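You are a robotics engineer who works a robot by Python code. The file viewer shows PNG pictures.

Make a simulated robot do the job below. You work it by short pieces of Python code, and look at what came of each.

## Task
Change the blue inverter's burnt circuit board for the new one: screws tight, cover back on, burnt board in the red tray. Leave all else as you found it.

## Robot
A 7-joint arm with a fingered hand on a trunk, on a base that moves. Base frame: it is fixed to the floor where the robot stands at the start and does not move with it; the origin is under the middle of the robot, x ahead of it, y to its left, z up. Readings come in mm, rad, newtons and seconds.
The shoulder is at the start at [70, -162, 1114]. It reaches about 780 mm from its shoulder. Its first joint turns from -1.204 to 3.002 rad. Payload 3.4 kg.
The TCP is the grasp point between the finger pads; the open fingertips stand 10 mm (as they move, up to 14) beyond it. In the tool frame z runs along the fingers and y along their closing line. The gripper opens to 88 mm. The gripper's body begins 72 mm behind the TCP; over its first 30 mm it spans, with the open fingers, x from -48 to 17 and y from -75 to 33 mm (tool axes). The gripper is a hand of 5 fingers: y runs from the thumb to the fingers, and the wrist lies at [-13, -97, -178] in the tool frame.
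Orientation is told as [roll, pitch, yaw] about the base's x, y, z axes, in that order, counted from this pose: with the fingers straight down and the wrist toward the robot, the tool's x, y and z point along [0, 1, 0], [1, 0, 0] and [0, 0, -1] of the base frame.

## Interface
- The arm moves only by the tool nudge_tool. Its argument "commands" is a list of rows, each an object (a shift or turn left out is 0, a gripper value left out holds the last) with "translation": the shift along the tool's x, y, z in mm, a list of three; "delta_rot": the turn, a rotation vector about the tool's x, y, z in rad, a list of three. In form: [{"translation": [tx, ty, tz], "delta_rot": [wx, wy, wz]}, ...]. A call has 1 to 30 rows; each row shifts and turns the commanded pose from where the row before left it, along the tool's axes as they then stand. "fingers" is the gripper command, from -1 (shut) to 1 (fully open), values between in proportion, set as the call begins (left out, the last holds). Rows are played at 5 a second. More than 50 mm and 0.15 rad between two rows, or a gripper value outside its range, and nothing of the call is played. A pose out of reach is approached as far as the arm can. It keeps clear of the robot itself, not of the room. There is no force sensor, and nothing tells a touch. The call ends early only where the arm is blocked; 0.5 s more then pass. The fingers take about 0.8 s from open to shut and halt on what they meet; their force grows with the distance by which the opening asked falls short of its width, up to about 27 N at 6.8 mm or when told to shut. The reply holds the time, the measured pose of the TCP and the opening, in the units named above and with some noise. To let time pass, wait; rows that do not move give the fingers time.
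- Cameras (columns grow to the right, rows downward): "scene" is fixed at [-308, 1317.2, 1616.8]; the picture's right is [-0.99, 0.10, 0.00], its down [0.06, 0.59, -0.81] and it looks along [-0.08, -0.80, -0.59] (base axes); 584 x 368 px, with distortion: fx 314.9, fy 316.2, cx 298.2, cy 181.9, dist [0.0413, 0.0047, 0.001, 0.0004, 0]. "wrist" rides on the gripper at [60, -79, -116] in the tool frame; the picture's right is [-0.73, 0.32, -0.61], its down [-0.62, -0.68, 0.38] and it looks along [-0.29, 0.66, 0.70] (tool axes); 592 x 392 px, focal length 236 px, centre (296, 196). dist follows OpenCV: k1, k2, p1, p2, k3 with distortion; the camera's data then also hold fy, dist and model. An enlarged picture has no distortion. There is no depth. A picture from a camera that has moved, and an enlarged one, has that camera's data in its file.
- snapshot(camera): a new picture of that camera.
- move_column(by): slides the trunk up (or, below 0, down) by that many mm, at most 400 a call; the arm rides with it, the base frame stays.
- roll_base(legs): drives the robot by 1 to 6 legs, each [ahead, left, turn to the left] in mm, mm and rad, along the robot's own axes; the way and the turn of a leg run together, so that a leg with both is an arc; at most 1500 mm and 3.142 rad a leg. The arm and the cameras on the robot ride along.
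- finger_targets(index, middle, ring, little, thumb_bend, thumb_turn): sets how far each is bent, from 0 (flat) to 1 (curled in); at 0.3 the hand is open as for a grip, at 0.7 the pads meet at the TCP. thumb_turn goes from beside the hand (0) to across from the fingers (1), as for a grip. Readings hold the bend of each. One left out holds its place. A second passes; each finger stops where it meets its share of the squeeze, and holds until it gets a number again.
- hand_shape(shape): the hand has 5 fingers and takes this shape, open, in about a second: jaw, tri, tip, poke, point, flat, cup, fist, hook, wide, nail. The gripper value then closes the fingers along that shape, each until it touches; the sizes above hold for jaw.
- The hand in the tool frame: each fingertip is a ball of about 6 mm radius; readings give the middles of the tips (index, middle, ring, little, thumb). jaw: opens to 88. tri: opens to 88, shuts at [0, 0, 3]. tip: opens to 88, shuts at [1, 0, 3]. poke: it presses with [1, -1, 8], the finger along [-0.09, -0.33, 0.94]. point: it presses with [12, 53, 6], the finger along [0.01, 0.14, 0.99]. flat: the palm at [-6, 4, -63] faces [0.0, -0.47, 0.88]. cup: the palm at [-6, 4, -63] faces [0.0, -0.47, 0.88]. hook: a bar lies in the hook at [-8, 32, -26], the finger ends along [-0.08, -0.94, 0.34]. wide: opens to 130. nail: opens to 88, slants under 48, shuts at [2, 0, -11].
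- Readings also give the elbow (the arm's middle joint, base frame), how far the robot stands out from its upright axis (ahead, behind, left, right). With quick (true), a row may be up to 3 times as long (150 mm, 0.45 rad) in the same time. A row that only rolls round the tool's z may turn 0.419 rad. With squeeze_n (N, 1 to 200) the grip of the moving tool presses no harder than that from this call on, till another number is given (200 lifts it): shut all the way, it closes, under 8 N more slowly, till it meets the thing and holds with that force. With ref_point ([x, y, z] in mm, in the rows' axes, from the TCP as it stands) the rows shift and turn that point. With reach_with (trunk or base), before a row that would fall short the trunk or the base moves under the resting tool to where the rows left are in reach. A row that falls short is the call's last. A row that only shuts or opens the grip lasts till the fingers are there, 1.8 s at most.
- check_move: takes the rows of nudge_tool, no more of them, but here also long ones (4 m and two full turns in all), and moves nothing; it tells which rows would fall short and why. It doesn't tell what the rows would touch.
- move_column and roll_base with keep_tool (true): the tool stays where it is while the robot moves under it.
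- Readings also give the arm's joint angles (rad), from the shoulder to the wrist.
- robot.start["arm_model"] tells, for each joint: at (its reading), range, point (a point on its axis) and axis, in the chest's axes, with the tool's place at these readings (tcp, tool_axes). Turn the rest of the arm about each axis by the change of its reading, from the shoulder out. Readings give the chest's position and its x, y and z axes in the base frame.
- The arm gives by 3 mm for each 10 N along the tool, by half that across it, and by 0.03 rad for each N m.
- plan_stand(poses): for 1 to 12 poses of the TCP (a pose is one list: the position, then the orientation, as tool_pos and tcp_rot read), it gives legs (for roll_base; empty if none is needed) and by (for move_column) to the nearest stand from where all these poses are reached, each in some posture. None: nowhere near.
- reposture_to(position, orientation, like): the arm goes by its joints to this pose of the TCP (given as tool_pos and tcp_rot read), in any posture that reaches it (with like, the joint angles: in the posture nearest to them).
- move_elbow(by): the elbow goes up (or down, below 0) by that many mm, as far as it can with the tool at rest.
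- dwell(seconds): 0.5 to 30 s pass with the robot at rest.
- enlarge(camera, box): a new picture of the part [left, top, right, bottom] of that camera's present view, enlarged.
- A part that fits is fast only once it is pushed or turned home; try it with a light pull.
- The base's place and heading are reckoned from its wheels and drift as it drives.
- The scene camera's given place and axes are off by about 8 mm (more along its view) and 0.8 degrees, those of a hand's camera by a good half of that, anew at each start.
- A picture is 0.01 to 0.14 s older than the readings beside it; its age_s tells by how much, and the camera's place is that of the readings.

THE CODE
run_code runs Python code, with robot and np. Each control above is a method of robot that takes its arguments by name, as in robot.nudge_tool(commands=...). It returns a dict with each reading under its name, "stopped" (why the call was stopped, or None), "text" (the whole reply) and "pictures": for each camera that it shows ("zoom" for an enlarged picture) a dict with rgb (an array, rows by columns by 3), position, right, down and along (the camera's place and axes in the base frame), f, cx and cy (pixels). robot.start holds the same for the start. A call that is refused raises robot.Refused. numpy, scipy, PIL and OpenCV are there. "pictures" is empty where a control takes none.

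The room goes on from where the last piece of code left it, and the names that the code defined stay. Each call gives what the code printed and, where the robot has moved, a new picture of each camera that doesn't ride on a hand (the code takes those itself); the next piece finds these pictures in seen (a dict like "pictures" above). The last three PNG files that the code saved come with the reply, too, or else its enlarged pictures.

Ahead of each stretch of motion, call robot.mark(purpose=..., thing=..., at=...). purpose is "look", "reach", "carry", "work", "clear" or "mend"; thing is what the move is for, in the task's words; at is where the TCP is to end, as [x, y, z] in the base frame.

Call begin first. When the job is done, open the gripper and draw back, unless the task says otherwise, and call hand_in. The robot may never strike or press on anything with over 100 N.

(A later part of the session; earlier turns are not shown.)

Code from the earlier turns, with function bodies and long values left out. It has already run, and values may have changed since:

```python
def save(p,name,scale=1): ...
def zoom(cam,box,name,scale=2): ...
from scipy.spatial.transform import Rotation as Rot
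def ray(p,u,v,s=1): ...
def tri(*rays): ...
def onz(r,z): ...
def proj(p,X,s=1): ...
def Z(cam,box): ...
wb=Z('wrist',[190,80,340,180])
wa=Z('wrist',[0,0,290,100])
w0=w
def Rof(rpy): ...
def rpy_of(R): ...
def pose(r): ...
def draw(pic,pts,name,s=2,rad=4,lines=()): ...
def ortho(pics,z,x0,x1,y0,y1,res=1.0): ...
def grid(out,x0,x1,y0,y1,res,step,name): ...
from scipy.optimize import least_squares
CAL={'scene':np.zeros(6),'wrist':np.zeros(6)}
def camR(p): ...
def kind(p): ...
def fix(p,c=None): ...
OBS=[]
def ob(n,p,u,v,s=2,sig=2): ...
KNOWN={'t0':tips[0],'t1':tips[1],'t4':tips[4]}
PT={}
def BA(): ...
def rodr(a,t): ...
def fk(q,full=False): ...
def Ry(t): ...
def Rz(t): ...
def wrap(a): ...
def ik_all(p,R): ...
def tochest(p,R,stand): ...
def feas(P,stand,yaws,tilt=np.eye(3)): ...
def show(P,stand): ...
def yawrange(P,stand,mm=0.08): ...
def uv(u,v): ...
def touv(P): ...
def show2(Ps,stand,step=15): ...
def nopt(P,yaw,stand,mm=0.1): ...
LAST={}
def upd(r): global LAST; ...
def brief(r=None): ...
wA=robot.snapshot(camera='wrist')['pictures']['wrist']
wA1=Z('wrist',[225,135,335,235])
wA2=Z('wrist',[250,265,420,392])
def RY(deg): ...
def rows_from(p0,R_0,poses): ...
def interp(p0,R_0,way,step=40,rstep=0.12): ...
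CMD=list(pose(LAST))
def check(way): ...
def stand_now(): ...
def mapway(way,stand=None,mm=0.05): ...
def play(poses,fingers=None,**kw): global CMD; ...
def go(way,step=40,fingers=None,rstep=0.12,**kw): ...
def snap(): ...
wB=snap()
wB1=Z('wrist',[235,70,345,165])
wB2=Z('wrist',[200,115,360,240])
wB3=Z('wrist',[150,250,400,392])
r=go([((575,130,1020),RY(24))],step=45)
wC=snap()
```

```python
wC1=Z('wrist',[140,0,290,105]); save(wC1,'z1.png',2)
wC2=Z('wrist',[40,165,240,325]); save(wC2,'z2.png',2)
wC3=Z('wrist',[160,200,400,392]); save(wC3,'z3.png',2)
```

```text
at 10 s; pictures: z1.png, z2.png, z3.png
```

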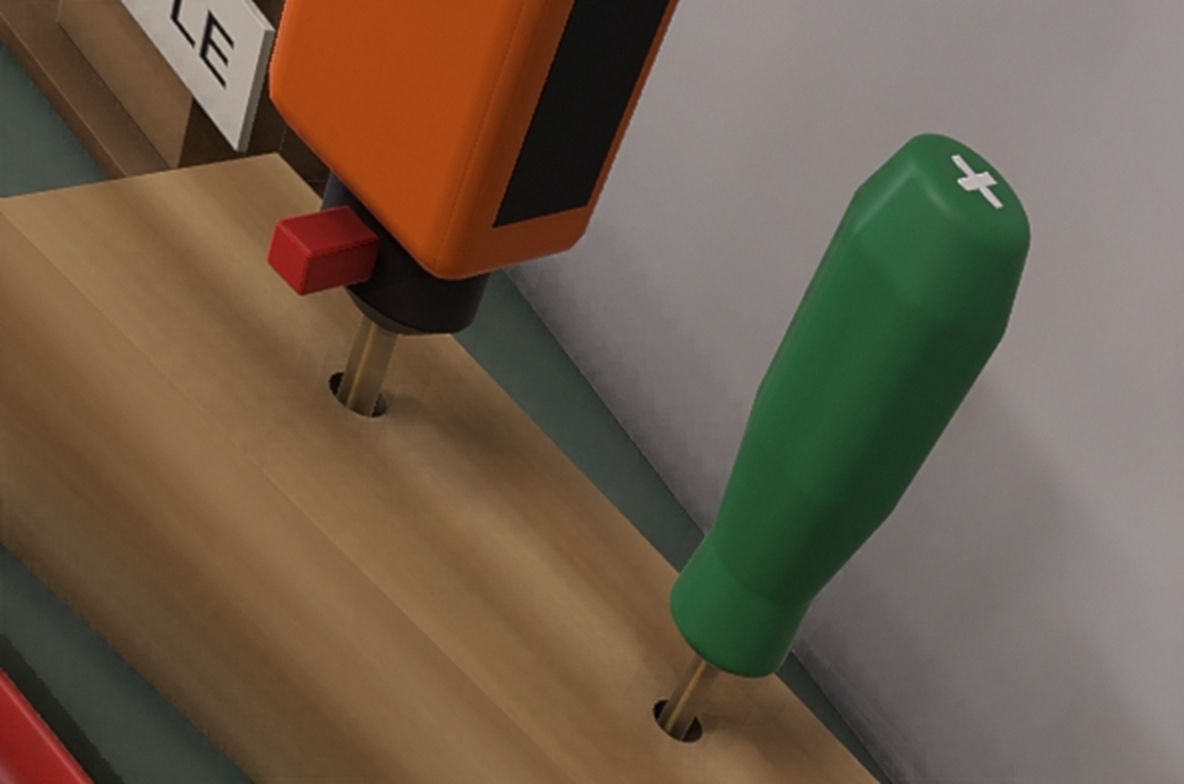

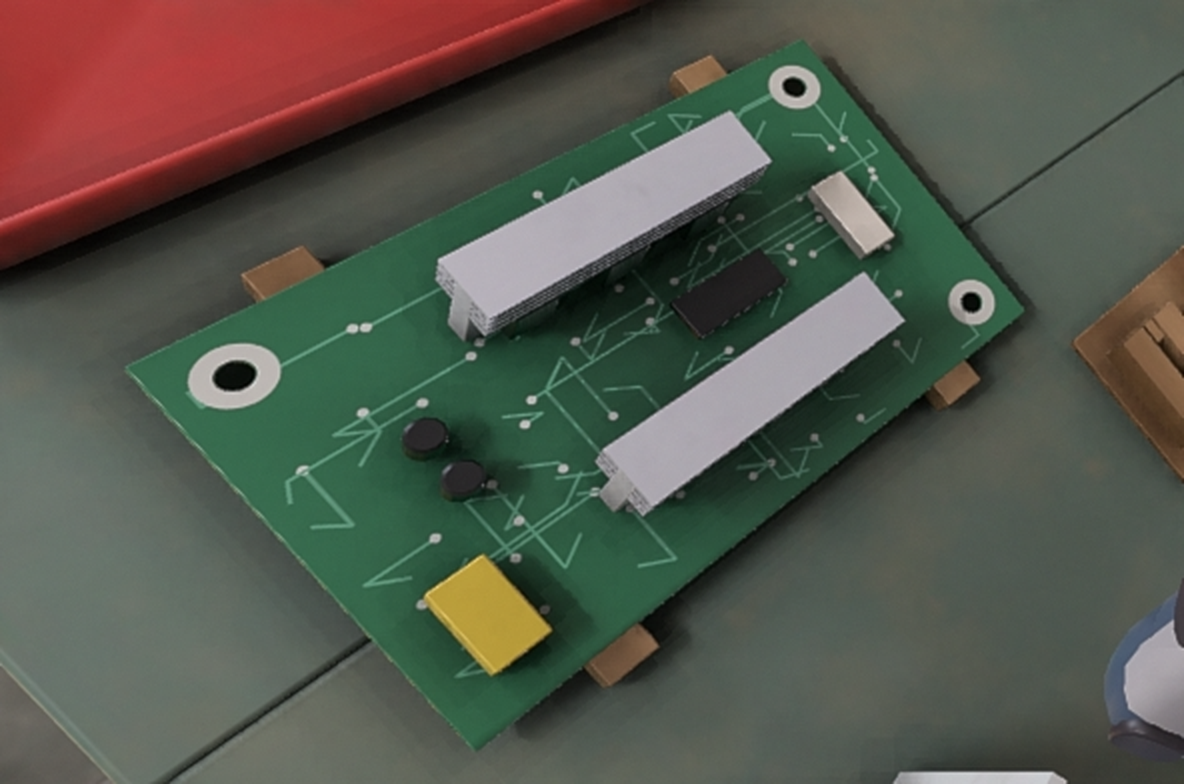

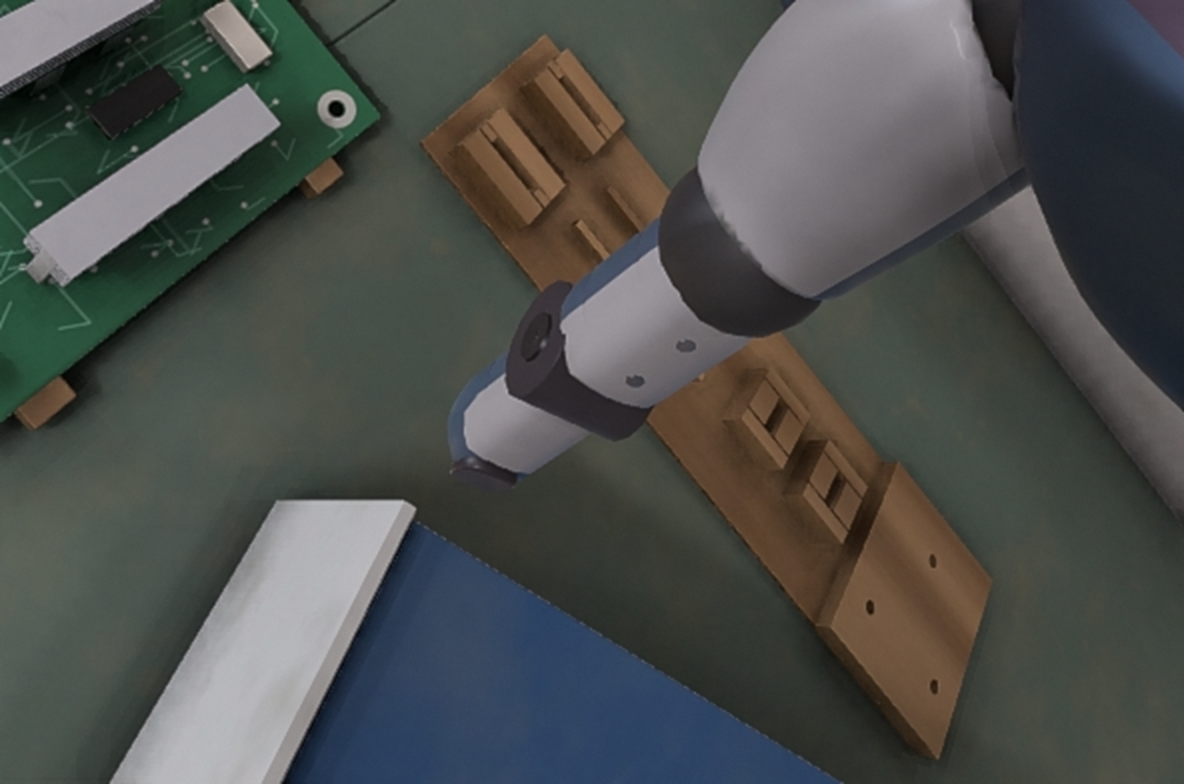

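```python
r=go([((550,0,995),RY(22.5)),((531,-92,965),RY(22.5))],step=45,fingers=0.2)
ps=[]
for i in range(6):
    rr=robot.snapshot(camera='wrist'); p_=rr['pictures']['wrist']; ps.append(np.r_[p_['position'],np.array(p_['along'])*1000]); 
print(np.array(ps)); print(rr.keys())
wD=p_; save(wD,'w.png',2)
wD1=Z('wrist',[130,140,400,392]); save(wD1,'z1.png',2)
sD=Z('scene',[40,100,120,165]); save(sD,'z2.png',2)
```

```text
t 12.5 pos [532.9, -91.8, 965.7] err [1.9 0.2 0.7] [-0.01 -0.13  0.02] w 54.4 q [1.468, 2.26, -2.213, 2.194, -2.653, 0.449, -2.157] h 1300.9
[[ 437.2  -66.7 1079.9  719.7  -16.1 -694.1]
 [ 437.2  -66.7 1079.9  719.7  -16.1 -694.1]
 [ 437.2  -66.7 1079.9  719.7  -16.1 -694.1]
 [ 437.2  -66.7 1079.9  719.7  -16.1 -694.1]
 [ 437.2  -66.7 1079.9  719.7  -16.1 -694.1]
 [ 437.2  -66.7 1079.9  719.7  -16.1 -694.1]]
dict_keys(['stopped', 'text', 'taken', 'pictures'])
at 12 s; pictures: scene, w.png, z1.png, z2.png
```

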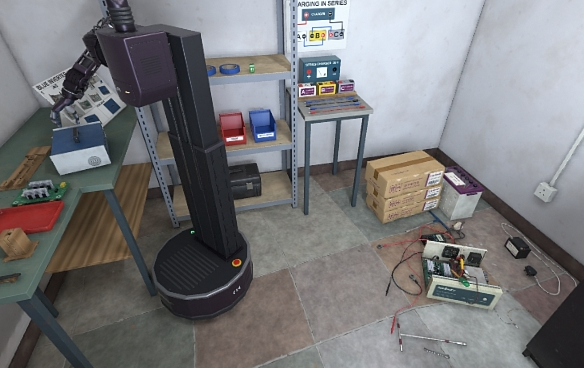

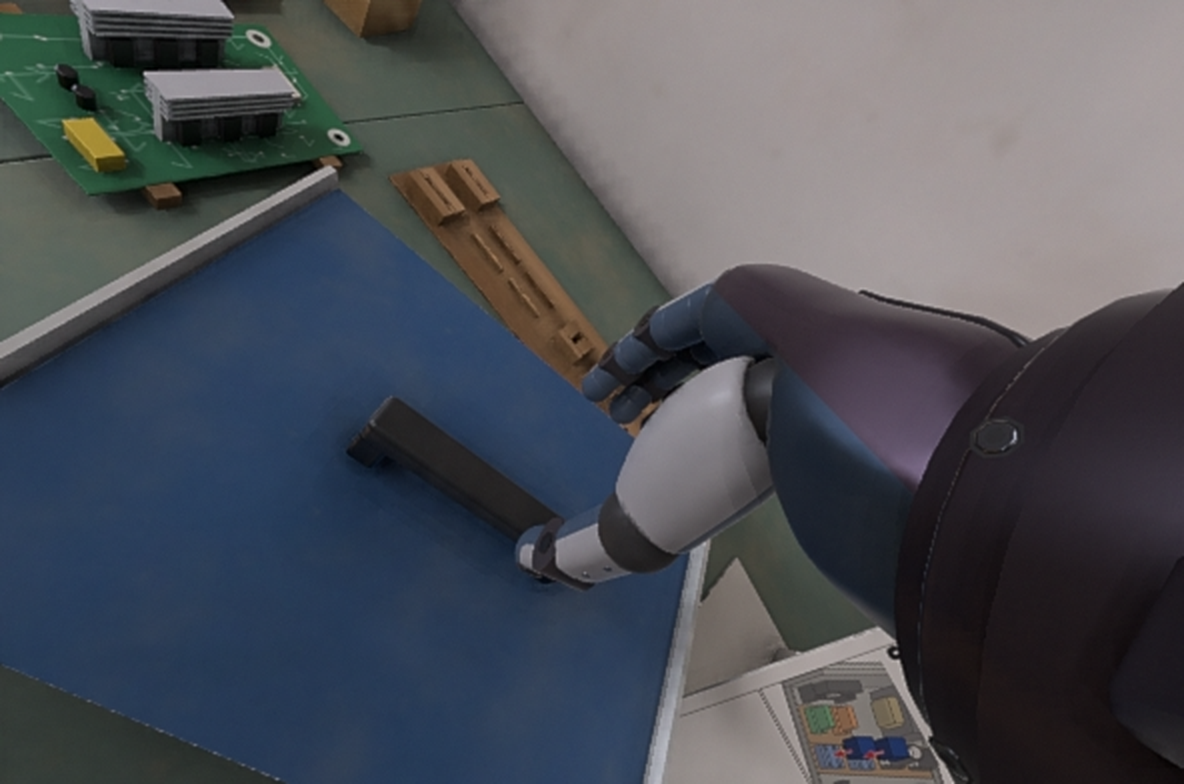

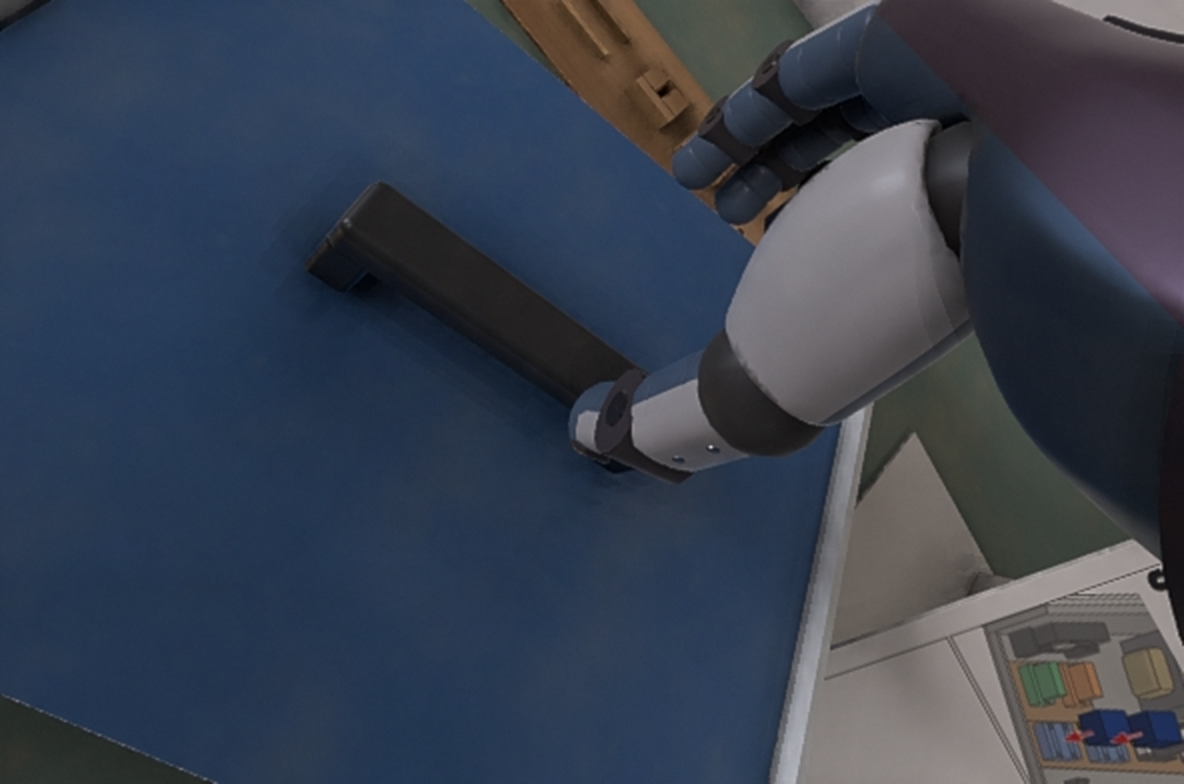

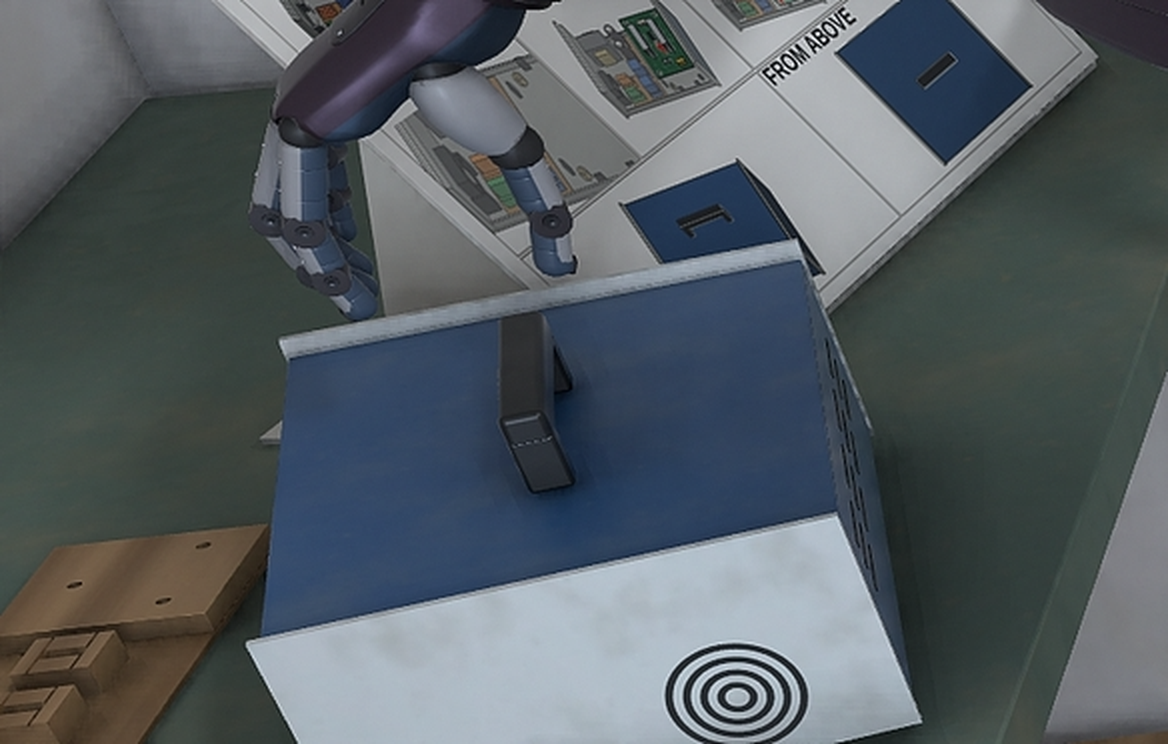

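```python
wD2=Z('wrist',[0,0,260,130]); save(wD2,'z1.png',2)
for n,a in [('nb_hNL',(wA2,401,220)),('nb_hFL',(wA2,583,99)),('nb_cNR',(wA2,462,444)),('case_bf',(wA2,598,538)),('case_tf',(wA2,764,556)),('wt_NL',(wA2,681,296)),('wt_FL',(wA2,762,225)),
 ('blockbase',(wA1,654,661)),
 ('nb_hNL',(wB3,118,528)),('nb_hFL',(wB3,478,196)),('nb_cFL',(wB3,483,150)),('nb_cNL',(wB3,49,532)),('wt_NL',(wB3,678,401)),
 ('nb_hNL',(wC2,234,375)),('nb_hFL',(wC2,794,87)),('nb_hFR',(wC2,971,302)),('nb_cFL',(wC2,803,40)),('nb_cNL',(wC2,125,370)),('nb_cNR',(wC2,476,750)),('nb_cFR',(wC2,1025,312)),
 ('wt_NL',(wC3,420,143)),('wt_FL',(wC3,545,35)),('case_bf',(wC3,277,501)),('case_tf',(wC3,404,500)),('sh1',(wC3,870,607)),('sh2',(wC3,933,561)),('sh3',(wC3,934,686)),('sh_FR',(wC3,992,579)),('sh_NL',(wC3,819,626)),
 ('sh1',(sD,163,601)),('sh2',(sD,75,584)),('sh3',(sD,204,546)),('case_tf',(sD,246,643)),('fan',(sD,736,697)),('case_bn',(sD,921,722)),
 ('nb_hFL',(wD,258,38)),('nb_hFR',(wD,339,137)),('nb_cFR',(wD,362,151)),('nb_cNR',(wD,88,194)),('wt_NL',(wD,390,175)),('case_tf',(wD,329,166)),
 ('rk_o',(wB2,447,234)),('rk_g',(wB2,649,455)),('rk_o',(wC1,357,395)),('rk_g',(wC1,678,721)),('rk_FL',(wB2,389,45)),('rk_FL',(wC1,276,153)),('rk_FR',(wB2,811,517)),('rk_FR',(wC,522,228)),
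 ('rk_bNR',(wB2,581,726)),('rk_bNR',(wC,445,306)),('rk_bNR',(wD,362,37)),('rk_bNR',(wa,1026,317)),('rk_o',(wa,868,21)),('rk_g',(wa,1011,135)),
 ('nb_cNL',(wb,163,424)),('nb_cFR',(wb,688,328)),('wt_NL',(wb,724,360)),('wt_FL',(wb,786,229))]:
    ob(n,*a,sig=(1.5 if a[0] in (wD,) else 2) if False else 2)
```

```text
at 12 s; pictures: z1.png
```

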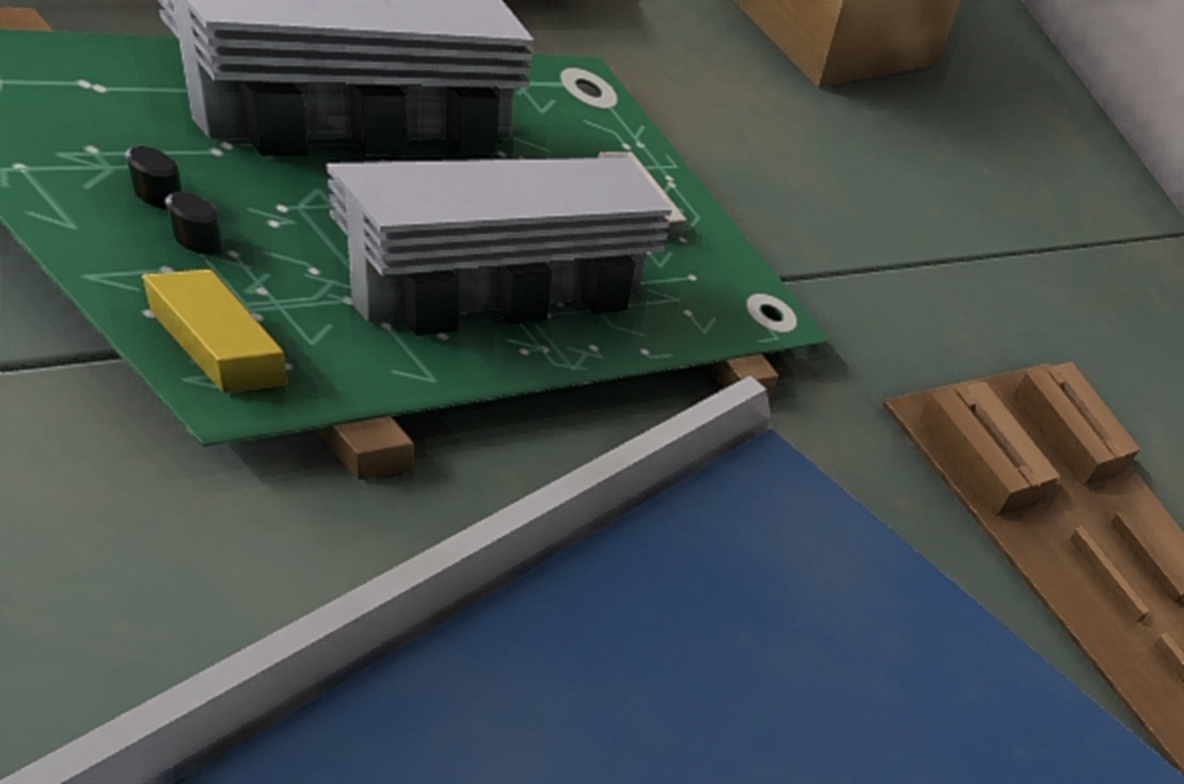

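```python
VIEW={}
def vkey(p): return tuple(np.round(np.r_[p['position']],2))
def vfix(p,c,e):
    M=camR(p); pos=np.array(p['position'],float)+M@c[:3]; M2=M@Rot.from_rotvec(c[3:]).as_matrix()
    if e is not None: M2=Rot.from_rotvec(e[3:]).as_matrix()@M2; pos=pos+e[:3]
    q=dict(p); q['position']=pos; q['right'],q['down'],q['along']=M2.T
    return q
def fix(p,c=None): return vfix(p,CAL[kind(p)],VIEW.get(vkey(p)))
K0=vkey(w0)
OBS=[o for o in OBS if not(o[0] in ('t0','t4') and kind(o[1])=='scene')]
# wrist fingertip observations are kept in the tool frame
TIPOBS=[(o[1],KNOWN[o[0]],o[2],o[3],o[5]) for o in OBS if o[0] in KNOWN]
OBS=[o for o in OBS if o[0] not in KNOWN]
p_,R_=pose(LAST); KNOWN={'tD0':p_+R_@LAST['fingertips'][0],'tD4':p_+R_@LAST['fingertips'][4]}
ob('tD0',sD,360,303,sig=6); ob('tD4',sD,553,259,sig=6)
ob('tD0',wD1,694,167,sig=8)
def BA(verbose=True,only=None):
    cnt={}
    for o in OBS: cnt.setdefault(o[0],set()).add(vkey(o[1]))
    names=sorted(n for n in cnt if n not in KNOWN and len(cnt[n])>1)
    O=[o for o in OBS if o[0] in names or o[0] in KNOWN]
    views=sorted({vkey(o[1]) for o in O if kind(o[1])=='wrist'}); nv=len(views); vi={v:i for i,v in enumerate(views)}
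    X0=[tri(*[ray(fix(o[1]),o[2],o[3],o[4]) for o in O if o[0]==n])[0] for n in names]
    pi_={n:i for i,n in enumerate(names+list(KNOWN))}; KP=np.array(list(KNOWN.values())).reshape(-1,3)
    iv=np.array([vi.get(vkey(o[1]),nv) for o in O]); ip=np.array([pi_[o[0]] for o in O]); isw=iv<nv
    M=np.array([camR(o[1]) for o in O]); pos=np.array([o[1]['position'] for o in O],float)
    f=np.array([o[1]['f']*o[4] for o in O]); c0=np.array([[(o[1]['cx']+.5)*o[4]-.5,(o[1]['cy']+.5)*o[4]-.5] for o in O]); uv_=np.array([o[2:4] for o in O],float); sig=np.array([o[5] for o in O],float)
    vs=np.array([[5,5,1.2,.002,.002,.008] if v==K0 else [.7,.7,.7,.0012,.0012,.0012] for v in views])
    def res(x):
        C=np.where(isw[:,None],x[6:12],x[:6]); E=np.vstack([x[12:12+6*nv].reshape(-1,6),np.zeros(6)]); P=np.vstack([x[12+6*nv:].reshape(-1,3),KP])
        e=E[iv]; M2=Rot.from_rotvec(e[:,3:]).as_matrix()@M@Rot.from_rotvec(C[:,3:]).as_matrix()
        q=np.einsum('nji,nj->ni',M2,P[ip]-pos-np.einsum('nij,nj->ni',M,C[:,:3])-e[:,:3])
        r_=(c0+f[:,None]*q[:,:2]/q[:,2:]-uv_)/sig[:,None]
        tp=[(proj(vfix(p,x[6:12],None),X,2)-[u,v])/s_ for p,X,u,v,s_ in TIPOBS]
        return np.concatenate([r_.ravel(),x[:3]/[10,10,16],x[3:6]/0.014,x[6:9]/[4.5,4.5,7],x[9:12]/0.007,(E[:nv]/vs).ravel()]+tp)
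    x=np.concatenate([CAL['scene'],CAL['wrist']]+[VIEW.get(v,np.zeros(6)) for v in views]+[np.ravel(X0)])
    sol=least_squares(res,x,x_scale='jac',loss='soft_l1',f_scale=2,max_nfev=60)
    x=sol.x; CAL['scene']=x[:6];CAL['wrist']=x[6:12]
    VIEW.update(zip(views,x[12:12+6*nv].reshape(-1,6))); PT.update(zip(names,x[12+6*nv:].reshape(-1,3)))
    rr=res(x)[:2*len(O)].reshape(-1,2)
    sd=np.sqrt(np.diag(np.linalg.inv(sol.jac.T@sol.jac)))
    print('scene',CAL['scene'][:3],np.degrees(CAL['scene'][3:]),'wrist',CAL['wrist'][:3],np.degrees(CAL['wrist'][3:]),'sd',sd[6:9],np.degrees(sd[9:12]))
    if verbose:
        for v in views: print(' view',np.array(v),VIEW[v][:3],np.degrees(VIEW[v][3:]))
    for n in names+list(KNOWN):
        if only is None or any(n.startswith(k) for k in only): print(n,PT.get(n,KNOWN.get(n)),[round(float(np.linalg.norm(r_)),1) for r_,o in zip(rr,O) if o[0]==n])
BA()
```

```text
scene [-2.61 -2.18 17.57] [-0.32  0.96  0.03] wrist [ 4.14  4.06 -4.47] [-0.52 -0.56 -0.14] sd [0.95 0.94 2.03] [0.15 0.19 0.15]
 view [  54.3  338.  1363.1] [-0.11 -0.13 -0.33] [-0.05  0.03  0.09]
 view [ 167.6  181.1 1176.6] [-1.92  0.4   0.84] [-0.02 -0.02  0.01]
 view [ 436.4  304.3 1171.3] [0.66 0.31 0.3 ] [ 0.04 -0.05 -0.02]
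 view [ 437.2  -66.7 1079.9] [-0.04 -0.19 -0.16] [-0.02  0.01 -0.01]
 view [ 482.5  152.  1137.5] [-0.64 -0.1   0.03] [ 0.02  0.03 -0.05]
blockbase [452.68 458.75 806.34] [1.8, 3.6, 64.5]
case_bf [557.29  74.66 806.77] [1.3, 0.3, 0.9, 0.6]
case_bn [382.15   1.4  807.62] [0.3, 0.3, 0.4]
case_tf [557.66  74.71 900.71] [0.6, 0.9, 0.6, 0.8, 0.4, 0.5]
fan [432.47  24.11 837.45] [0.1, 0.5, 0.4]
nb_cFL [637.47 262.09 809.29] [0.2, 0.4, 0.6, 0.5]
nb_cFR [651.12 158.48 809.09] [0.6, 1.2, 0.2]
nb_cNL [478.76 240.98 810.41] [0.3, 0.2, 0.3]
nb_cNR [492.92 137.92 810.86] [0.8, 1.6, 0.6, 0.5, 0.3]
nb_hFL [627.05 249.46 810.48] [0.2, 1.5, 0.8, 0.3, 0.3, 0.3]
nb_hFR [638.   168.9  810.38] [0.8, 1.0, 0.4, 0.4]
nb_hNL [491.97 231.43 811.59] [0.5, 0.8, 1.1, 0.2, 0.2]
rk_FL [727.25 479.72 868.06] [0.4, 0.3]
rk_FR [788.19 299.79 867.51] [0.2, 0.6]
rk_bNR [721.83 277.37 799.49] [0.6, 0.7, 0.7, 0.5]
rk_g [737.93 338.44 868.72] [0.2, 0.1, 0.4]
rk_o [710.61 418.78 868.73] [0.5, 0.4, 1.2]
sh1 [ 722.1  -126.03  807.11] [0.2, 0.2]
sh2 [ 764.71 -143.65  807.33] [0.6, 0.5]
sh3 [ 729.42 -173.69  805.73] [0.3, 0.3]
wt_FL [742.43 152.85 800.57] [0.6, 0.2, 0.4]
wt_NL [663.75 142.44 800.58] [0.8, 0.5, 0.0, 1.1, 0.9]
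tD0 [560.83 -74.81 961.46] [0.4, 0.1]
tD4 [ 502.22 -104.74  962.63] [0.8]
at 12 s; pictures: none, as the robot has not moved
```

```python
OBS=[o for o in OBS if o[0]!='blockbase' and not(o[1] is wD and o[0] in('nb_hFL','nb_hFR','nb_cFR','nb_cNR','wt_NL','case_tf','rk_bNR'))]
for n,a in [('nb_hFL',(wD2,588,88)),('nb_hFR',(wD2,771,313)),('nb_cFR',(wD2,827,342)),('nb_cNR',(wD2,203,444)),('nb_cFL',(wD2,602,58)),('wt_NL',(wD2,885,401)),('case_tf',(wD2,751,377)),('rk_bNR',(wD2,822,86)),
  ('cov_FL',(wD2,771,431)),('cov_FL',(wC3,417,523)),('cov_FL',(wA2,763,583)),
  ('hs2_NR',(wD2,384,228)),('hs2_NR',(wC2,647,505)),('hs2_NR',(wB3,429,645)),('hs2_FR',(wD2,671,211)),('hs2_FR',(wC2,905,321)),('hs2_FR',(wB3,592,447)),
  ('hs2_NL',(wD2,328,165)),('hs2_NL',(wC2,602,452)),('hs2_FL',(wC2,865,272)),('hs2_FL',(wD2,618,157)),
  ('hs1_NR',(wD2,213,29)),('hs1_NR',(wC2,488,318)),('hs1_NR',(wB3,320,492)),('hs1_FR',(wD2,532,41)),('hs1_FR',(wC2,771,159)),('hs1_FL',(wC2,730,112)),('hs1_FL',(wB3,465,267)),('hs1_NL',(wC2,438,260)),('hs1_NL',(wB3,289,453))]:
    ob(n,*a)
BA(False)
def at(p,u,v,z,s=2): return onz(ray(fix(p),u,v,s),z)
def T2(*a): return tri(*[ray(fix(p),u,v,2) for p,u,v in a])
print('foot',T2((wD1,306,268),(sD,575,484)),'top',T2((wD1,377,181),(sD,500,421)))
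zc=PT['cov_FL'][2]
for a in [(wD1,306,268),(wD1,345,292),(wD1,612,473),(wD1,0,695),(wD1,220,783),(wD1,468,0),(wD1,755,247),(wD1,838,425),(wD1,768,783),(wD2,180,780)]: print(a[1:],at(*a,zc))
for a in [(wD1,382,182),(wD1,648,372),(wD1,345,222),(wD1,580,390)]: print(a[1:],at(*a,zc+32))
for a in [(wD1,872,403),(wD1,805,783),(wD1,848,420),(wD1,780,783),(wD2,0,779),(wD2,751,377),(wD2,766,389),(wD2,75,783)]: print(a[1:],at(*a,PT['case_tf'][2]))
```

```text
scene [ 3.08  1.03 24.1 ] [-0.29  0.65  0.18] wrist [ 3.61  5.11 -5.54] [-0.21 -0.4  -0.01] sd [0.95 0.93 2.05] [0.14 0.18 0.14]
case_bf [557.56  75.8  807.66] [0.9, 0.7, 0.2, 0.7]
case_bn [382.62   2.11 807.81] [0.4, 0.3, 0.5]
case_tf [557.65  75.4  901.24] [0.5, 1.1, 1.1, 0.7, 0.4, 0.4]
cov_FL [558.86  67.24 895.32] [0.7, 1.6, 2.9]
fan [432.74  24.79 837.71] [0.0, 0.4, 0.4]
hs1_FL [594.63 239.13 844.97] [0.0, 0.0]
hs1_FR [596.61 223.94 845.49] [0.5, 0.5]
hs1_NL [526.04 228.5  850.54] [0.5, 0.6]
hs1_NR [529.66 214.26 844.57] [1.2, 1.9, 0.6]
hs2_FL [599.89 187.84 846.58] [3.1, 3.3]
hs2_FR [603.01 171.39 846.31] [0.3, 0.8, 0.6]
hs2_NL [533.5  177.91 846.54] [0.6, 0.6]
hs2_NR [536.08 163.41 844.6 ] [2.6, 1.7, 0.4]
nb_cFL [637.19 263.06 811.32] [0.7, 1.0, 0.5, 0.2, 0.9]
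nb_cFR [650.69 159.55 811.15] [0.9, 0.4, 0.6]
nb_cNL [479.17 241.8  810.5 ] [0.6, 0.4, 0.2]
nb_cNR [493.25 138.79 811.17] [1.0, 1.3, 1.3, 0.5, 0.5]
nb_hFL [627.09 250.49 811.9 ] [0.1, 0.7, 0.4, 0.1, 0.5, 0.5]
nb_hFR [637.8  169.91 811.95] [0.7, 0.8, 0.2, 0.4]
nb_hNL [492.37 232.3  811.93] [0.2, 0.4, 0.6, 0.1, 0.5]
rk_FL [726.85 480.43 870.64] [0.3, 0.2]
rk_FR [788.25 300.79 869.47] [0.2, 0.6]
rk_bNR [722.21 278.58 801.23] [0.6, 0.6, 0.4, 0.4]
rk_g [737.96 339.44 870.51] [0.1, 0.2, 0.5]
rk_o [710.55 419.8  870.65] [0.2, 0.4, 0.9]
sh1 [ 720.81 -122.31  810.26] [0.1, 0.0]
sh2 [ 763.18 -139.66  810.74] [0.2, 0.1]
sh3 [ 727.46 -168.68  809.61] [0.1, 0.1]
wt_FL [742.46 154.15 802.59] [0.4, 0.0, 0.3]
wt_NL [664.12 143.68 801.89] [0.4, 0.3, 0.3, 0.7, 0.5]
tD0 [560.83 -74.81 961.46] [0.5, 0.1]
tD4 [ 502.22 -104.74  962.63] [1.0]
foot (array([497.08, -44.09, 895.44]), [0.1, 0.1]) top (array([509.53, -38.53, 926.51]), [0.2, 0.2])
(306, 268) [497.24 -44.02 895.32]
(345, 292) [501.69 -53.69 895.32]
(612, 473) [ 534.49 -134.43  895.32]
(0, 695) [419.64 -84.71 895.32]
(220, 783) [ 435.41 -121.46  895.32]
(468, 0) [584.25  10.08 895.32]
(755, 247) [ 634.08 -113.86  895.32]
(838, 425) [ 619.19 -183.11  895.32]
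(768, 783) [ 522.45 -225.51  895.32]
(180, 780) [450.92  22.81 895.32]
(382, 182) [509.74 -39.47 927.32]
(648, 372) [ 541.04 -112.5   927.32]
(345, 222) [497.95 -43.97 927.32]
(580, 390) [ 522.2  -104.39  927.32]
(872, 403) [ 634.56 -186.02  901.24]
(805, 783) [ 528.31 -231.1   901.24]
(848, 420) [ 618.93 -181.78  901.24]
(780, 783) [ 522.4  -224.02  901.24]
(0, 779) [436.62  25.15 901.24]
(751, 377) [557.65  75.24 901.24]
(766, 389) [559.06  72.3  901.24]
(75, 783) [441.92  22.56 901.24]
at 12 s; pictures: none, as the robot has not moved
```

```python
def meas(): return pose(LAST)
def off(): return meas()[0]-CMD[0]
G=np.array([520.3,-81.7,923.0])
robot.mark(purpose='reach',thing='cover',at=G.tolist())
o_=off()
r=go([(G-o_+[0,0,20],RY(22.3)),(G-o_,RY(22.3),12)],step=25)
r=play([tuple(CMD)],fingers=-1)
print(r['text'])
wE=snap(); 
wE1=Z('wrist',[200,140,380,300]); save(wE1,'z1.png',2)
sE=Z('scene',[50,112,110,160]); save(sE,'z2.png',2)
```

```text
t 13.7 pos [520.4, -81.2, 921.9] err [ 2.   0.7 -0.4] [-0.01 -0.13  0.22] w 54.4 q [1.71, 2.299, -2.452, 2.143, -2.765, 0.492, -2.196] h 1300.8
t 16.0 pos [520.7, -81.1, 922.4] err [2.3 0.8 0.1] [-0.03 -0.38  0.5 ] w 5.9 q [1.709, 2.299, -2.45, 2.145, -2.768, 0.49, -2.199] h 1300.7
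time_s: 16.0
tool_pos: [520.7, -81.1, 922.4]
tcp_rot: [-0.003, -0.006, 0.398]
width: 5.9
shape: jaw
bend: [0.66, 0.67, 0.67, 0.7, 0.63, 1.0]
fingertips: [[4.8, 8.8, 3.6], [-7.7, 8.7, 3.3], [-22.7, 8.7, 0.1], [-36.3, 7.0, -9.6], [-0.2, -13.7, 2.1]]
joint angles: [1.709, 2.299, -2.45, 2.145, -2.768, 0.49, -2.199]
elbow: [278.6, -269.8, 1250.5]
joints allow a turn about the tool's z of: [0.524, -1.222]
trunk travel left (down, up): [-787.0, 153.0]
robot x, y, heading: [64.1, 90.1, 0.804]
stands out: [261.0, 261.0, 261.0, 501.0]
chest position: [70.5, 88.5, 1300.7]
chest axes: [[0.6954, 0.7186, 0.0006], [-0.7186, 0.6954, 0.0025], [0.0014, -0.0022, 1.0]]
at 16 s; pictures: scene, z1.png, z2.png
```

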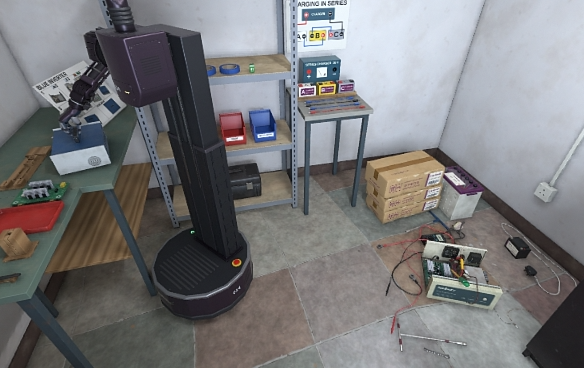

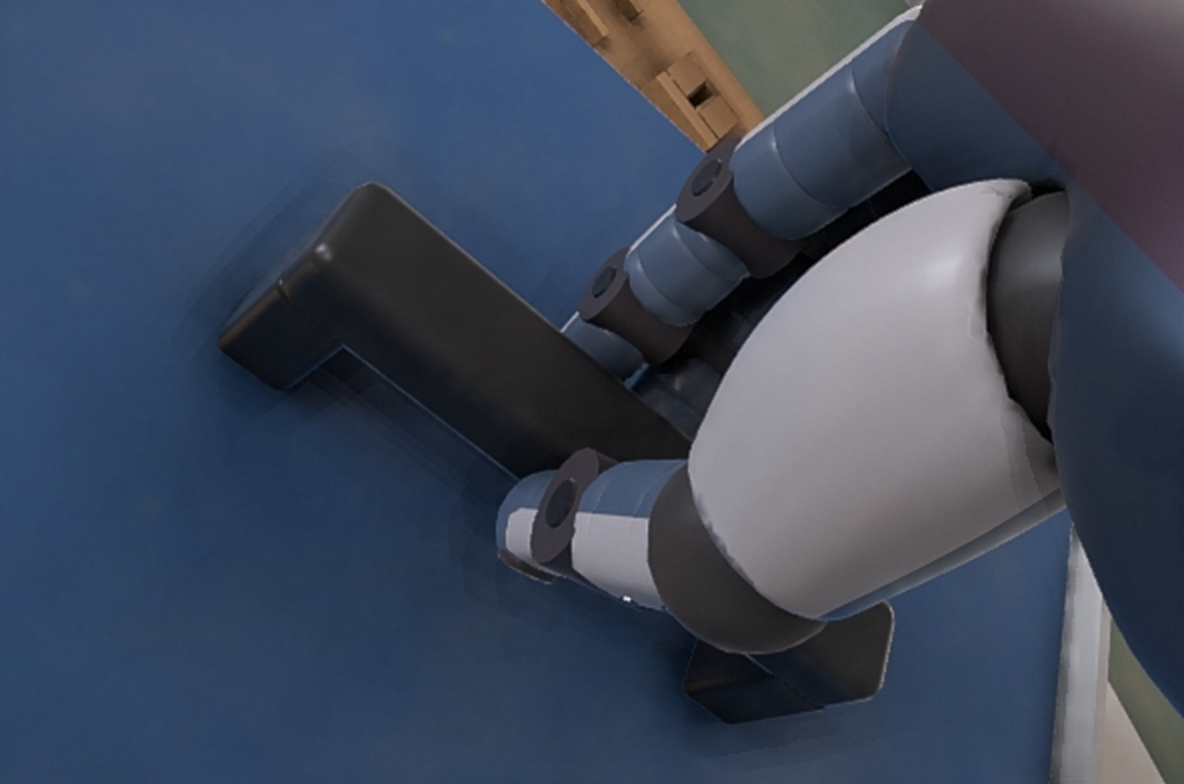

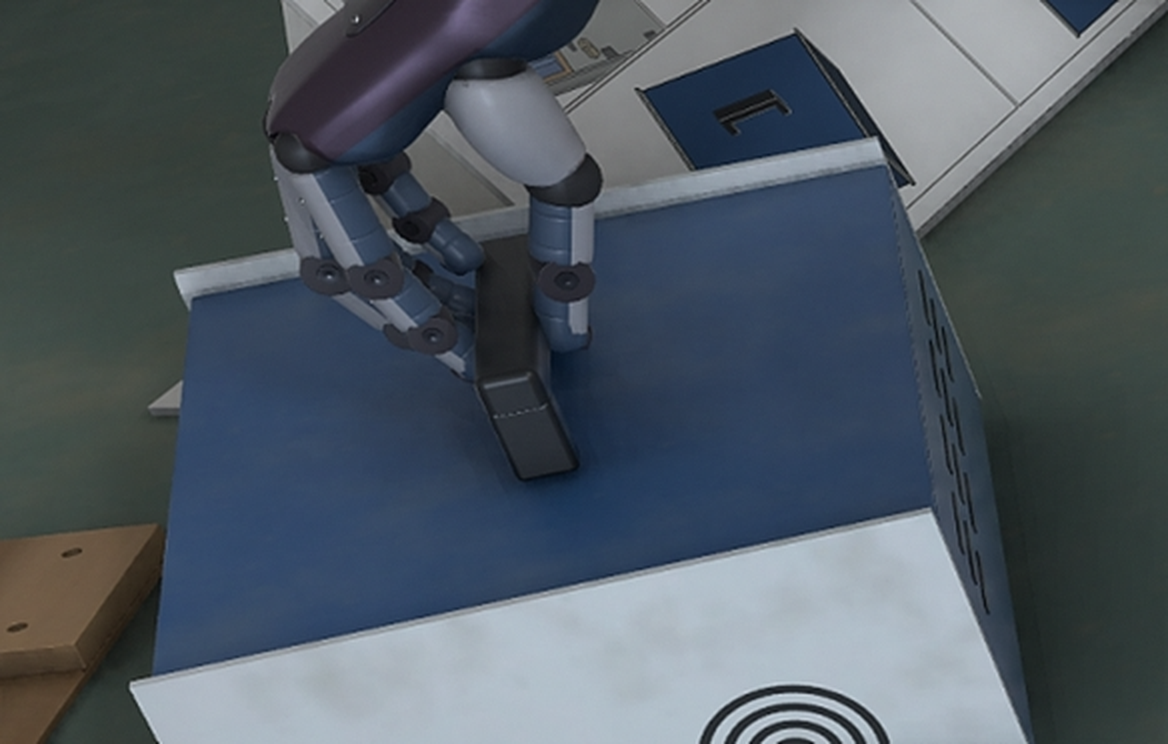

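```python
COVER_CMD=[CMD[0].copy(),CMD[1].copy()]; COVER_MEAS=meas()
wE0=snap()
robot.mark(purpose='carry',thing='cover',at=[765,40,912])
r=go([(CMD[0]+[0,0,25],CMD[1])],step=6)
print(r['fingertips'])
wF=snap(); save(wF,'z1.png',2)
sF=Z('scene',[35,105,125,185]); save(sF,'z2.png',2)
```

```text
t 17.3 pos [520.3, -83.0, 944.2] err [ 1.9 -1.1 -3.1] [ 0.04 -0.11  0.45] w 4.4 q [1.616, 2.306, -2.344, 2.201, -2.693, 0.497, -2.22] h 1302.0
[[4.8, 8.0, 4.7], [-7.7, 8.7, 3.3], [-22.7, 8.7, 0.1], [-35.5, 5.9, -9.8], [-0.2, -13.7, 2.1]]
at 17 s; pictures: scene, z1.png, z2.png
```

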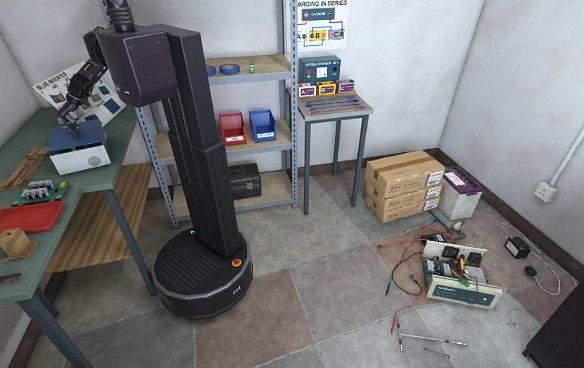

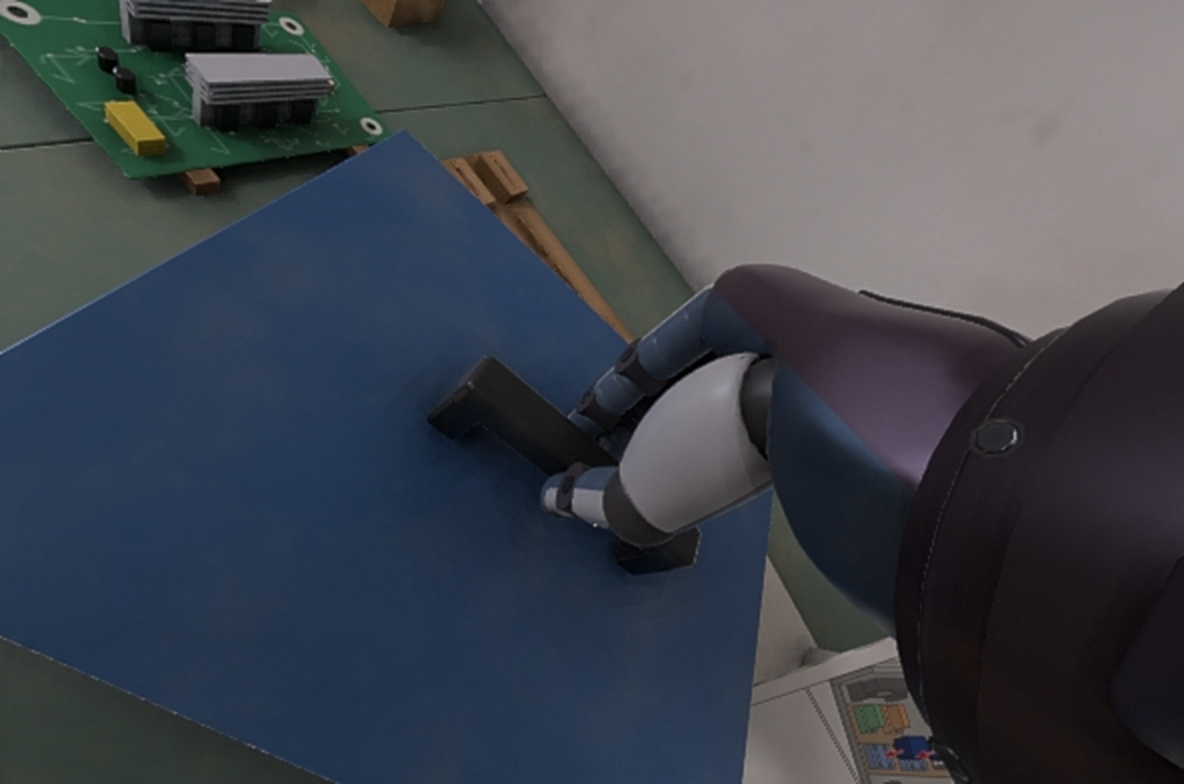

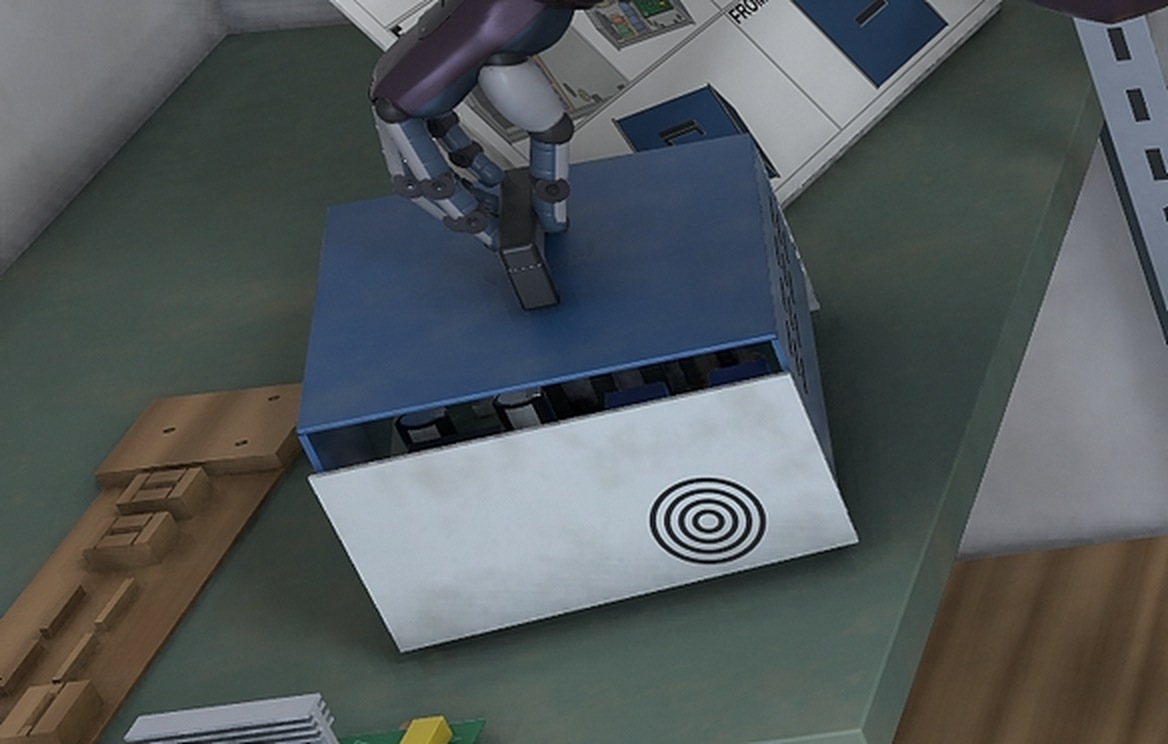

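```python
BANG=np.arctan2(*(PT['wt_FL']-PT['wt_NL'])[1::-1]); print(np.degrees(BANG))
c7,s7=np.cos(BANG),np.sin(BANG)
def rotpic(p,ang):
    q=dict(p); M=Rz(-ang)
    for k in ('position','right','down','along'): q[k]=M@np.array(p[k])
    return q
for nm,pics in (('z1.png',[wC,wC3,wC2]),('z2.png',[wD,wD2]),('z3.png',[wA,wA2])):
    o=ortho([rotpic(fix(p),BANG) for p in pics],802,480,950,-420,300,0.6); grid(o,480,950,-420,300,0.6,50,nm)
```

```text
7.612741398879327
at 17 s; pictures: z1.png, z2.png, z3.png
```

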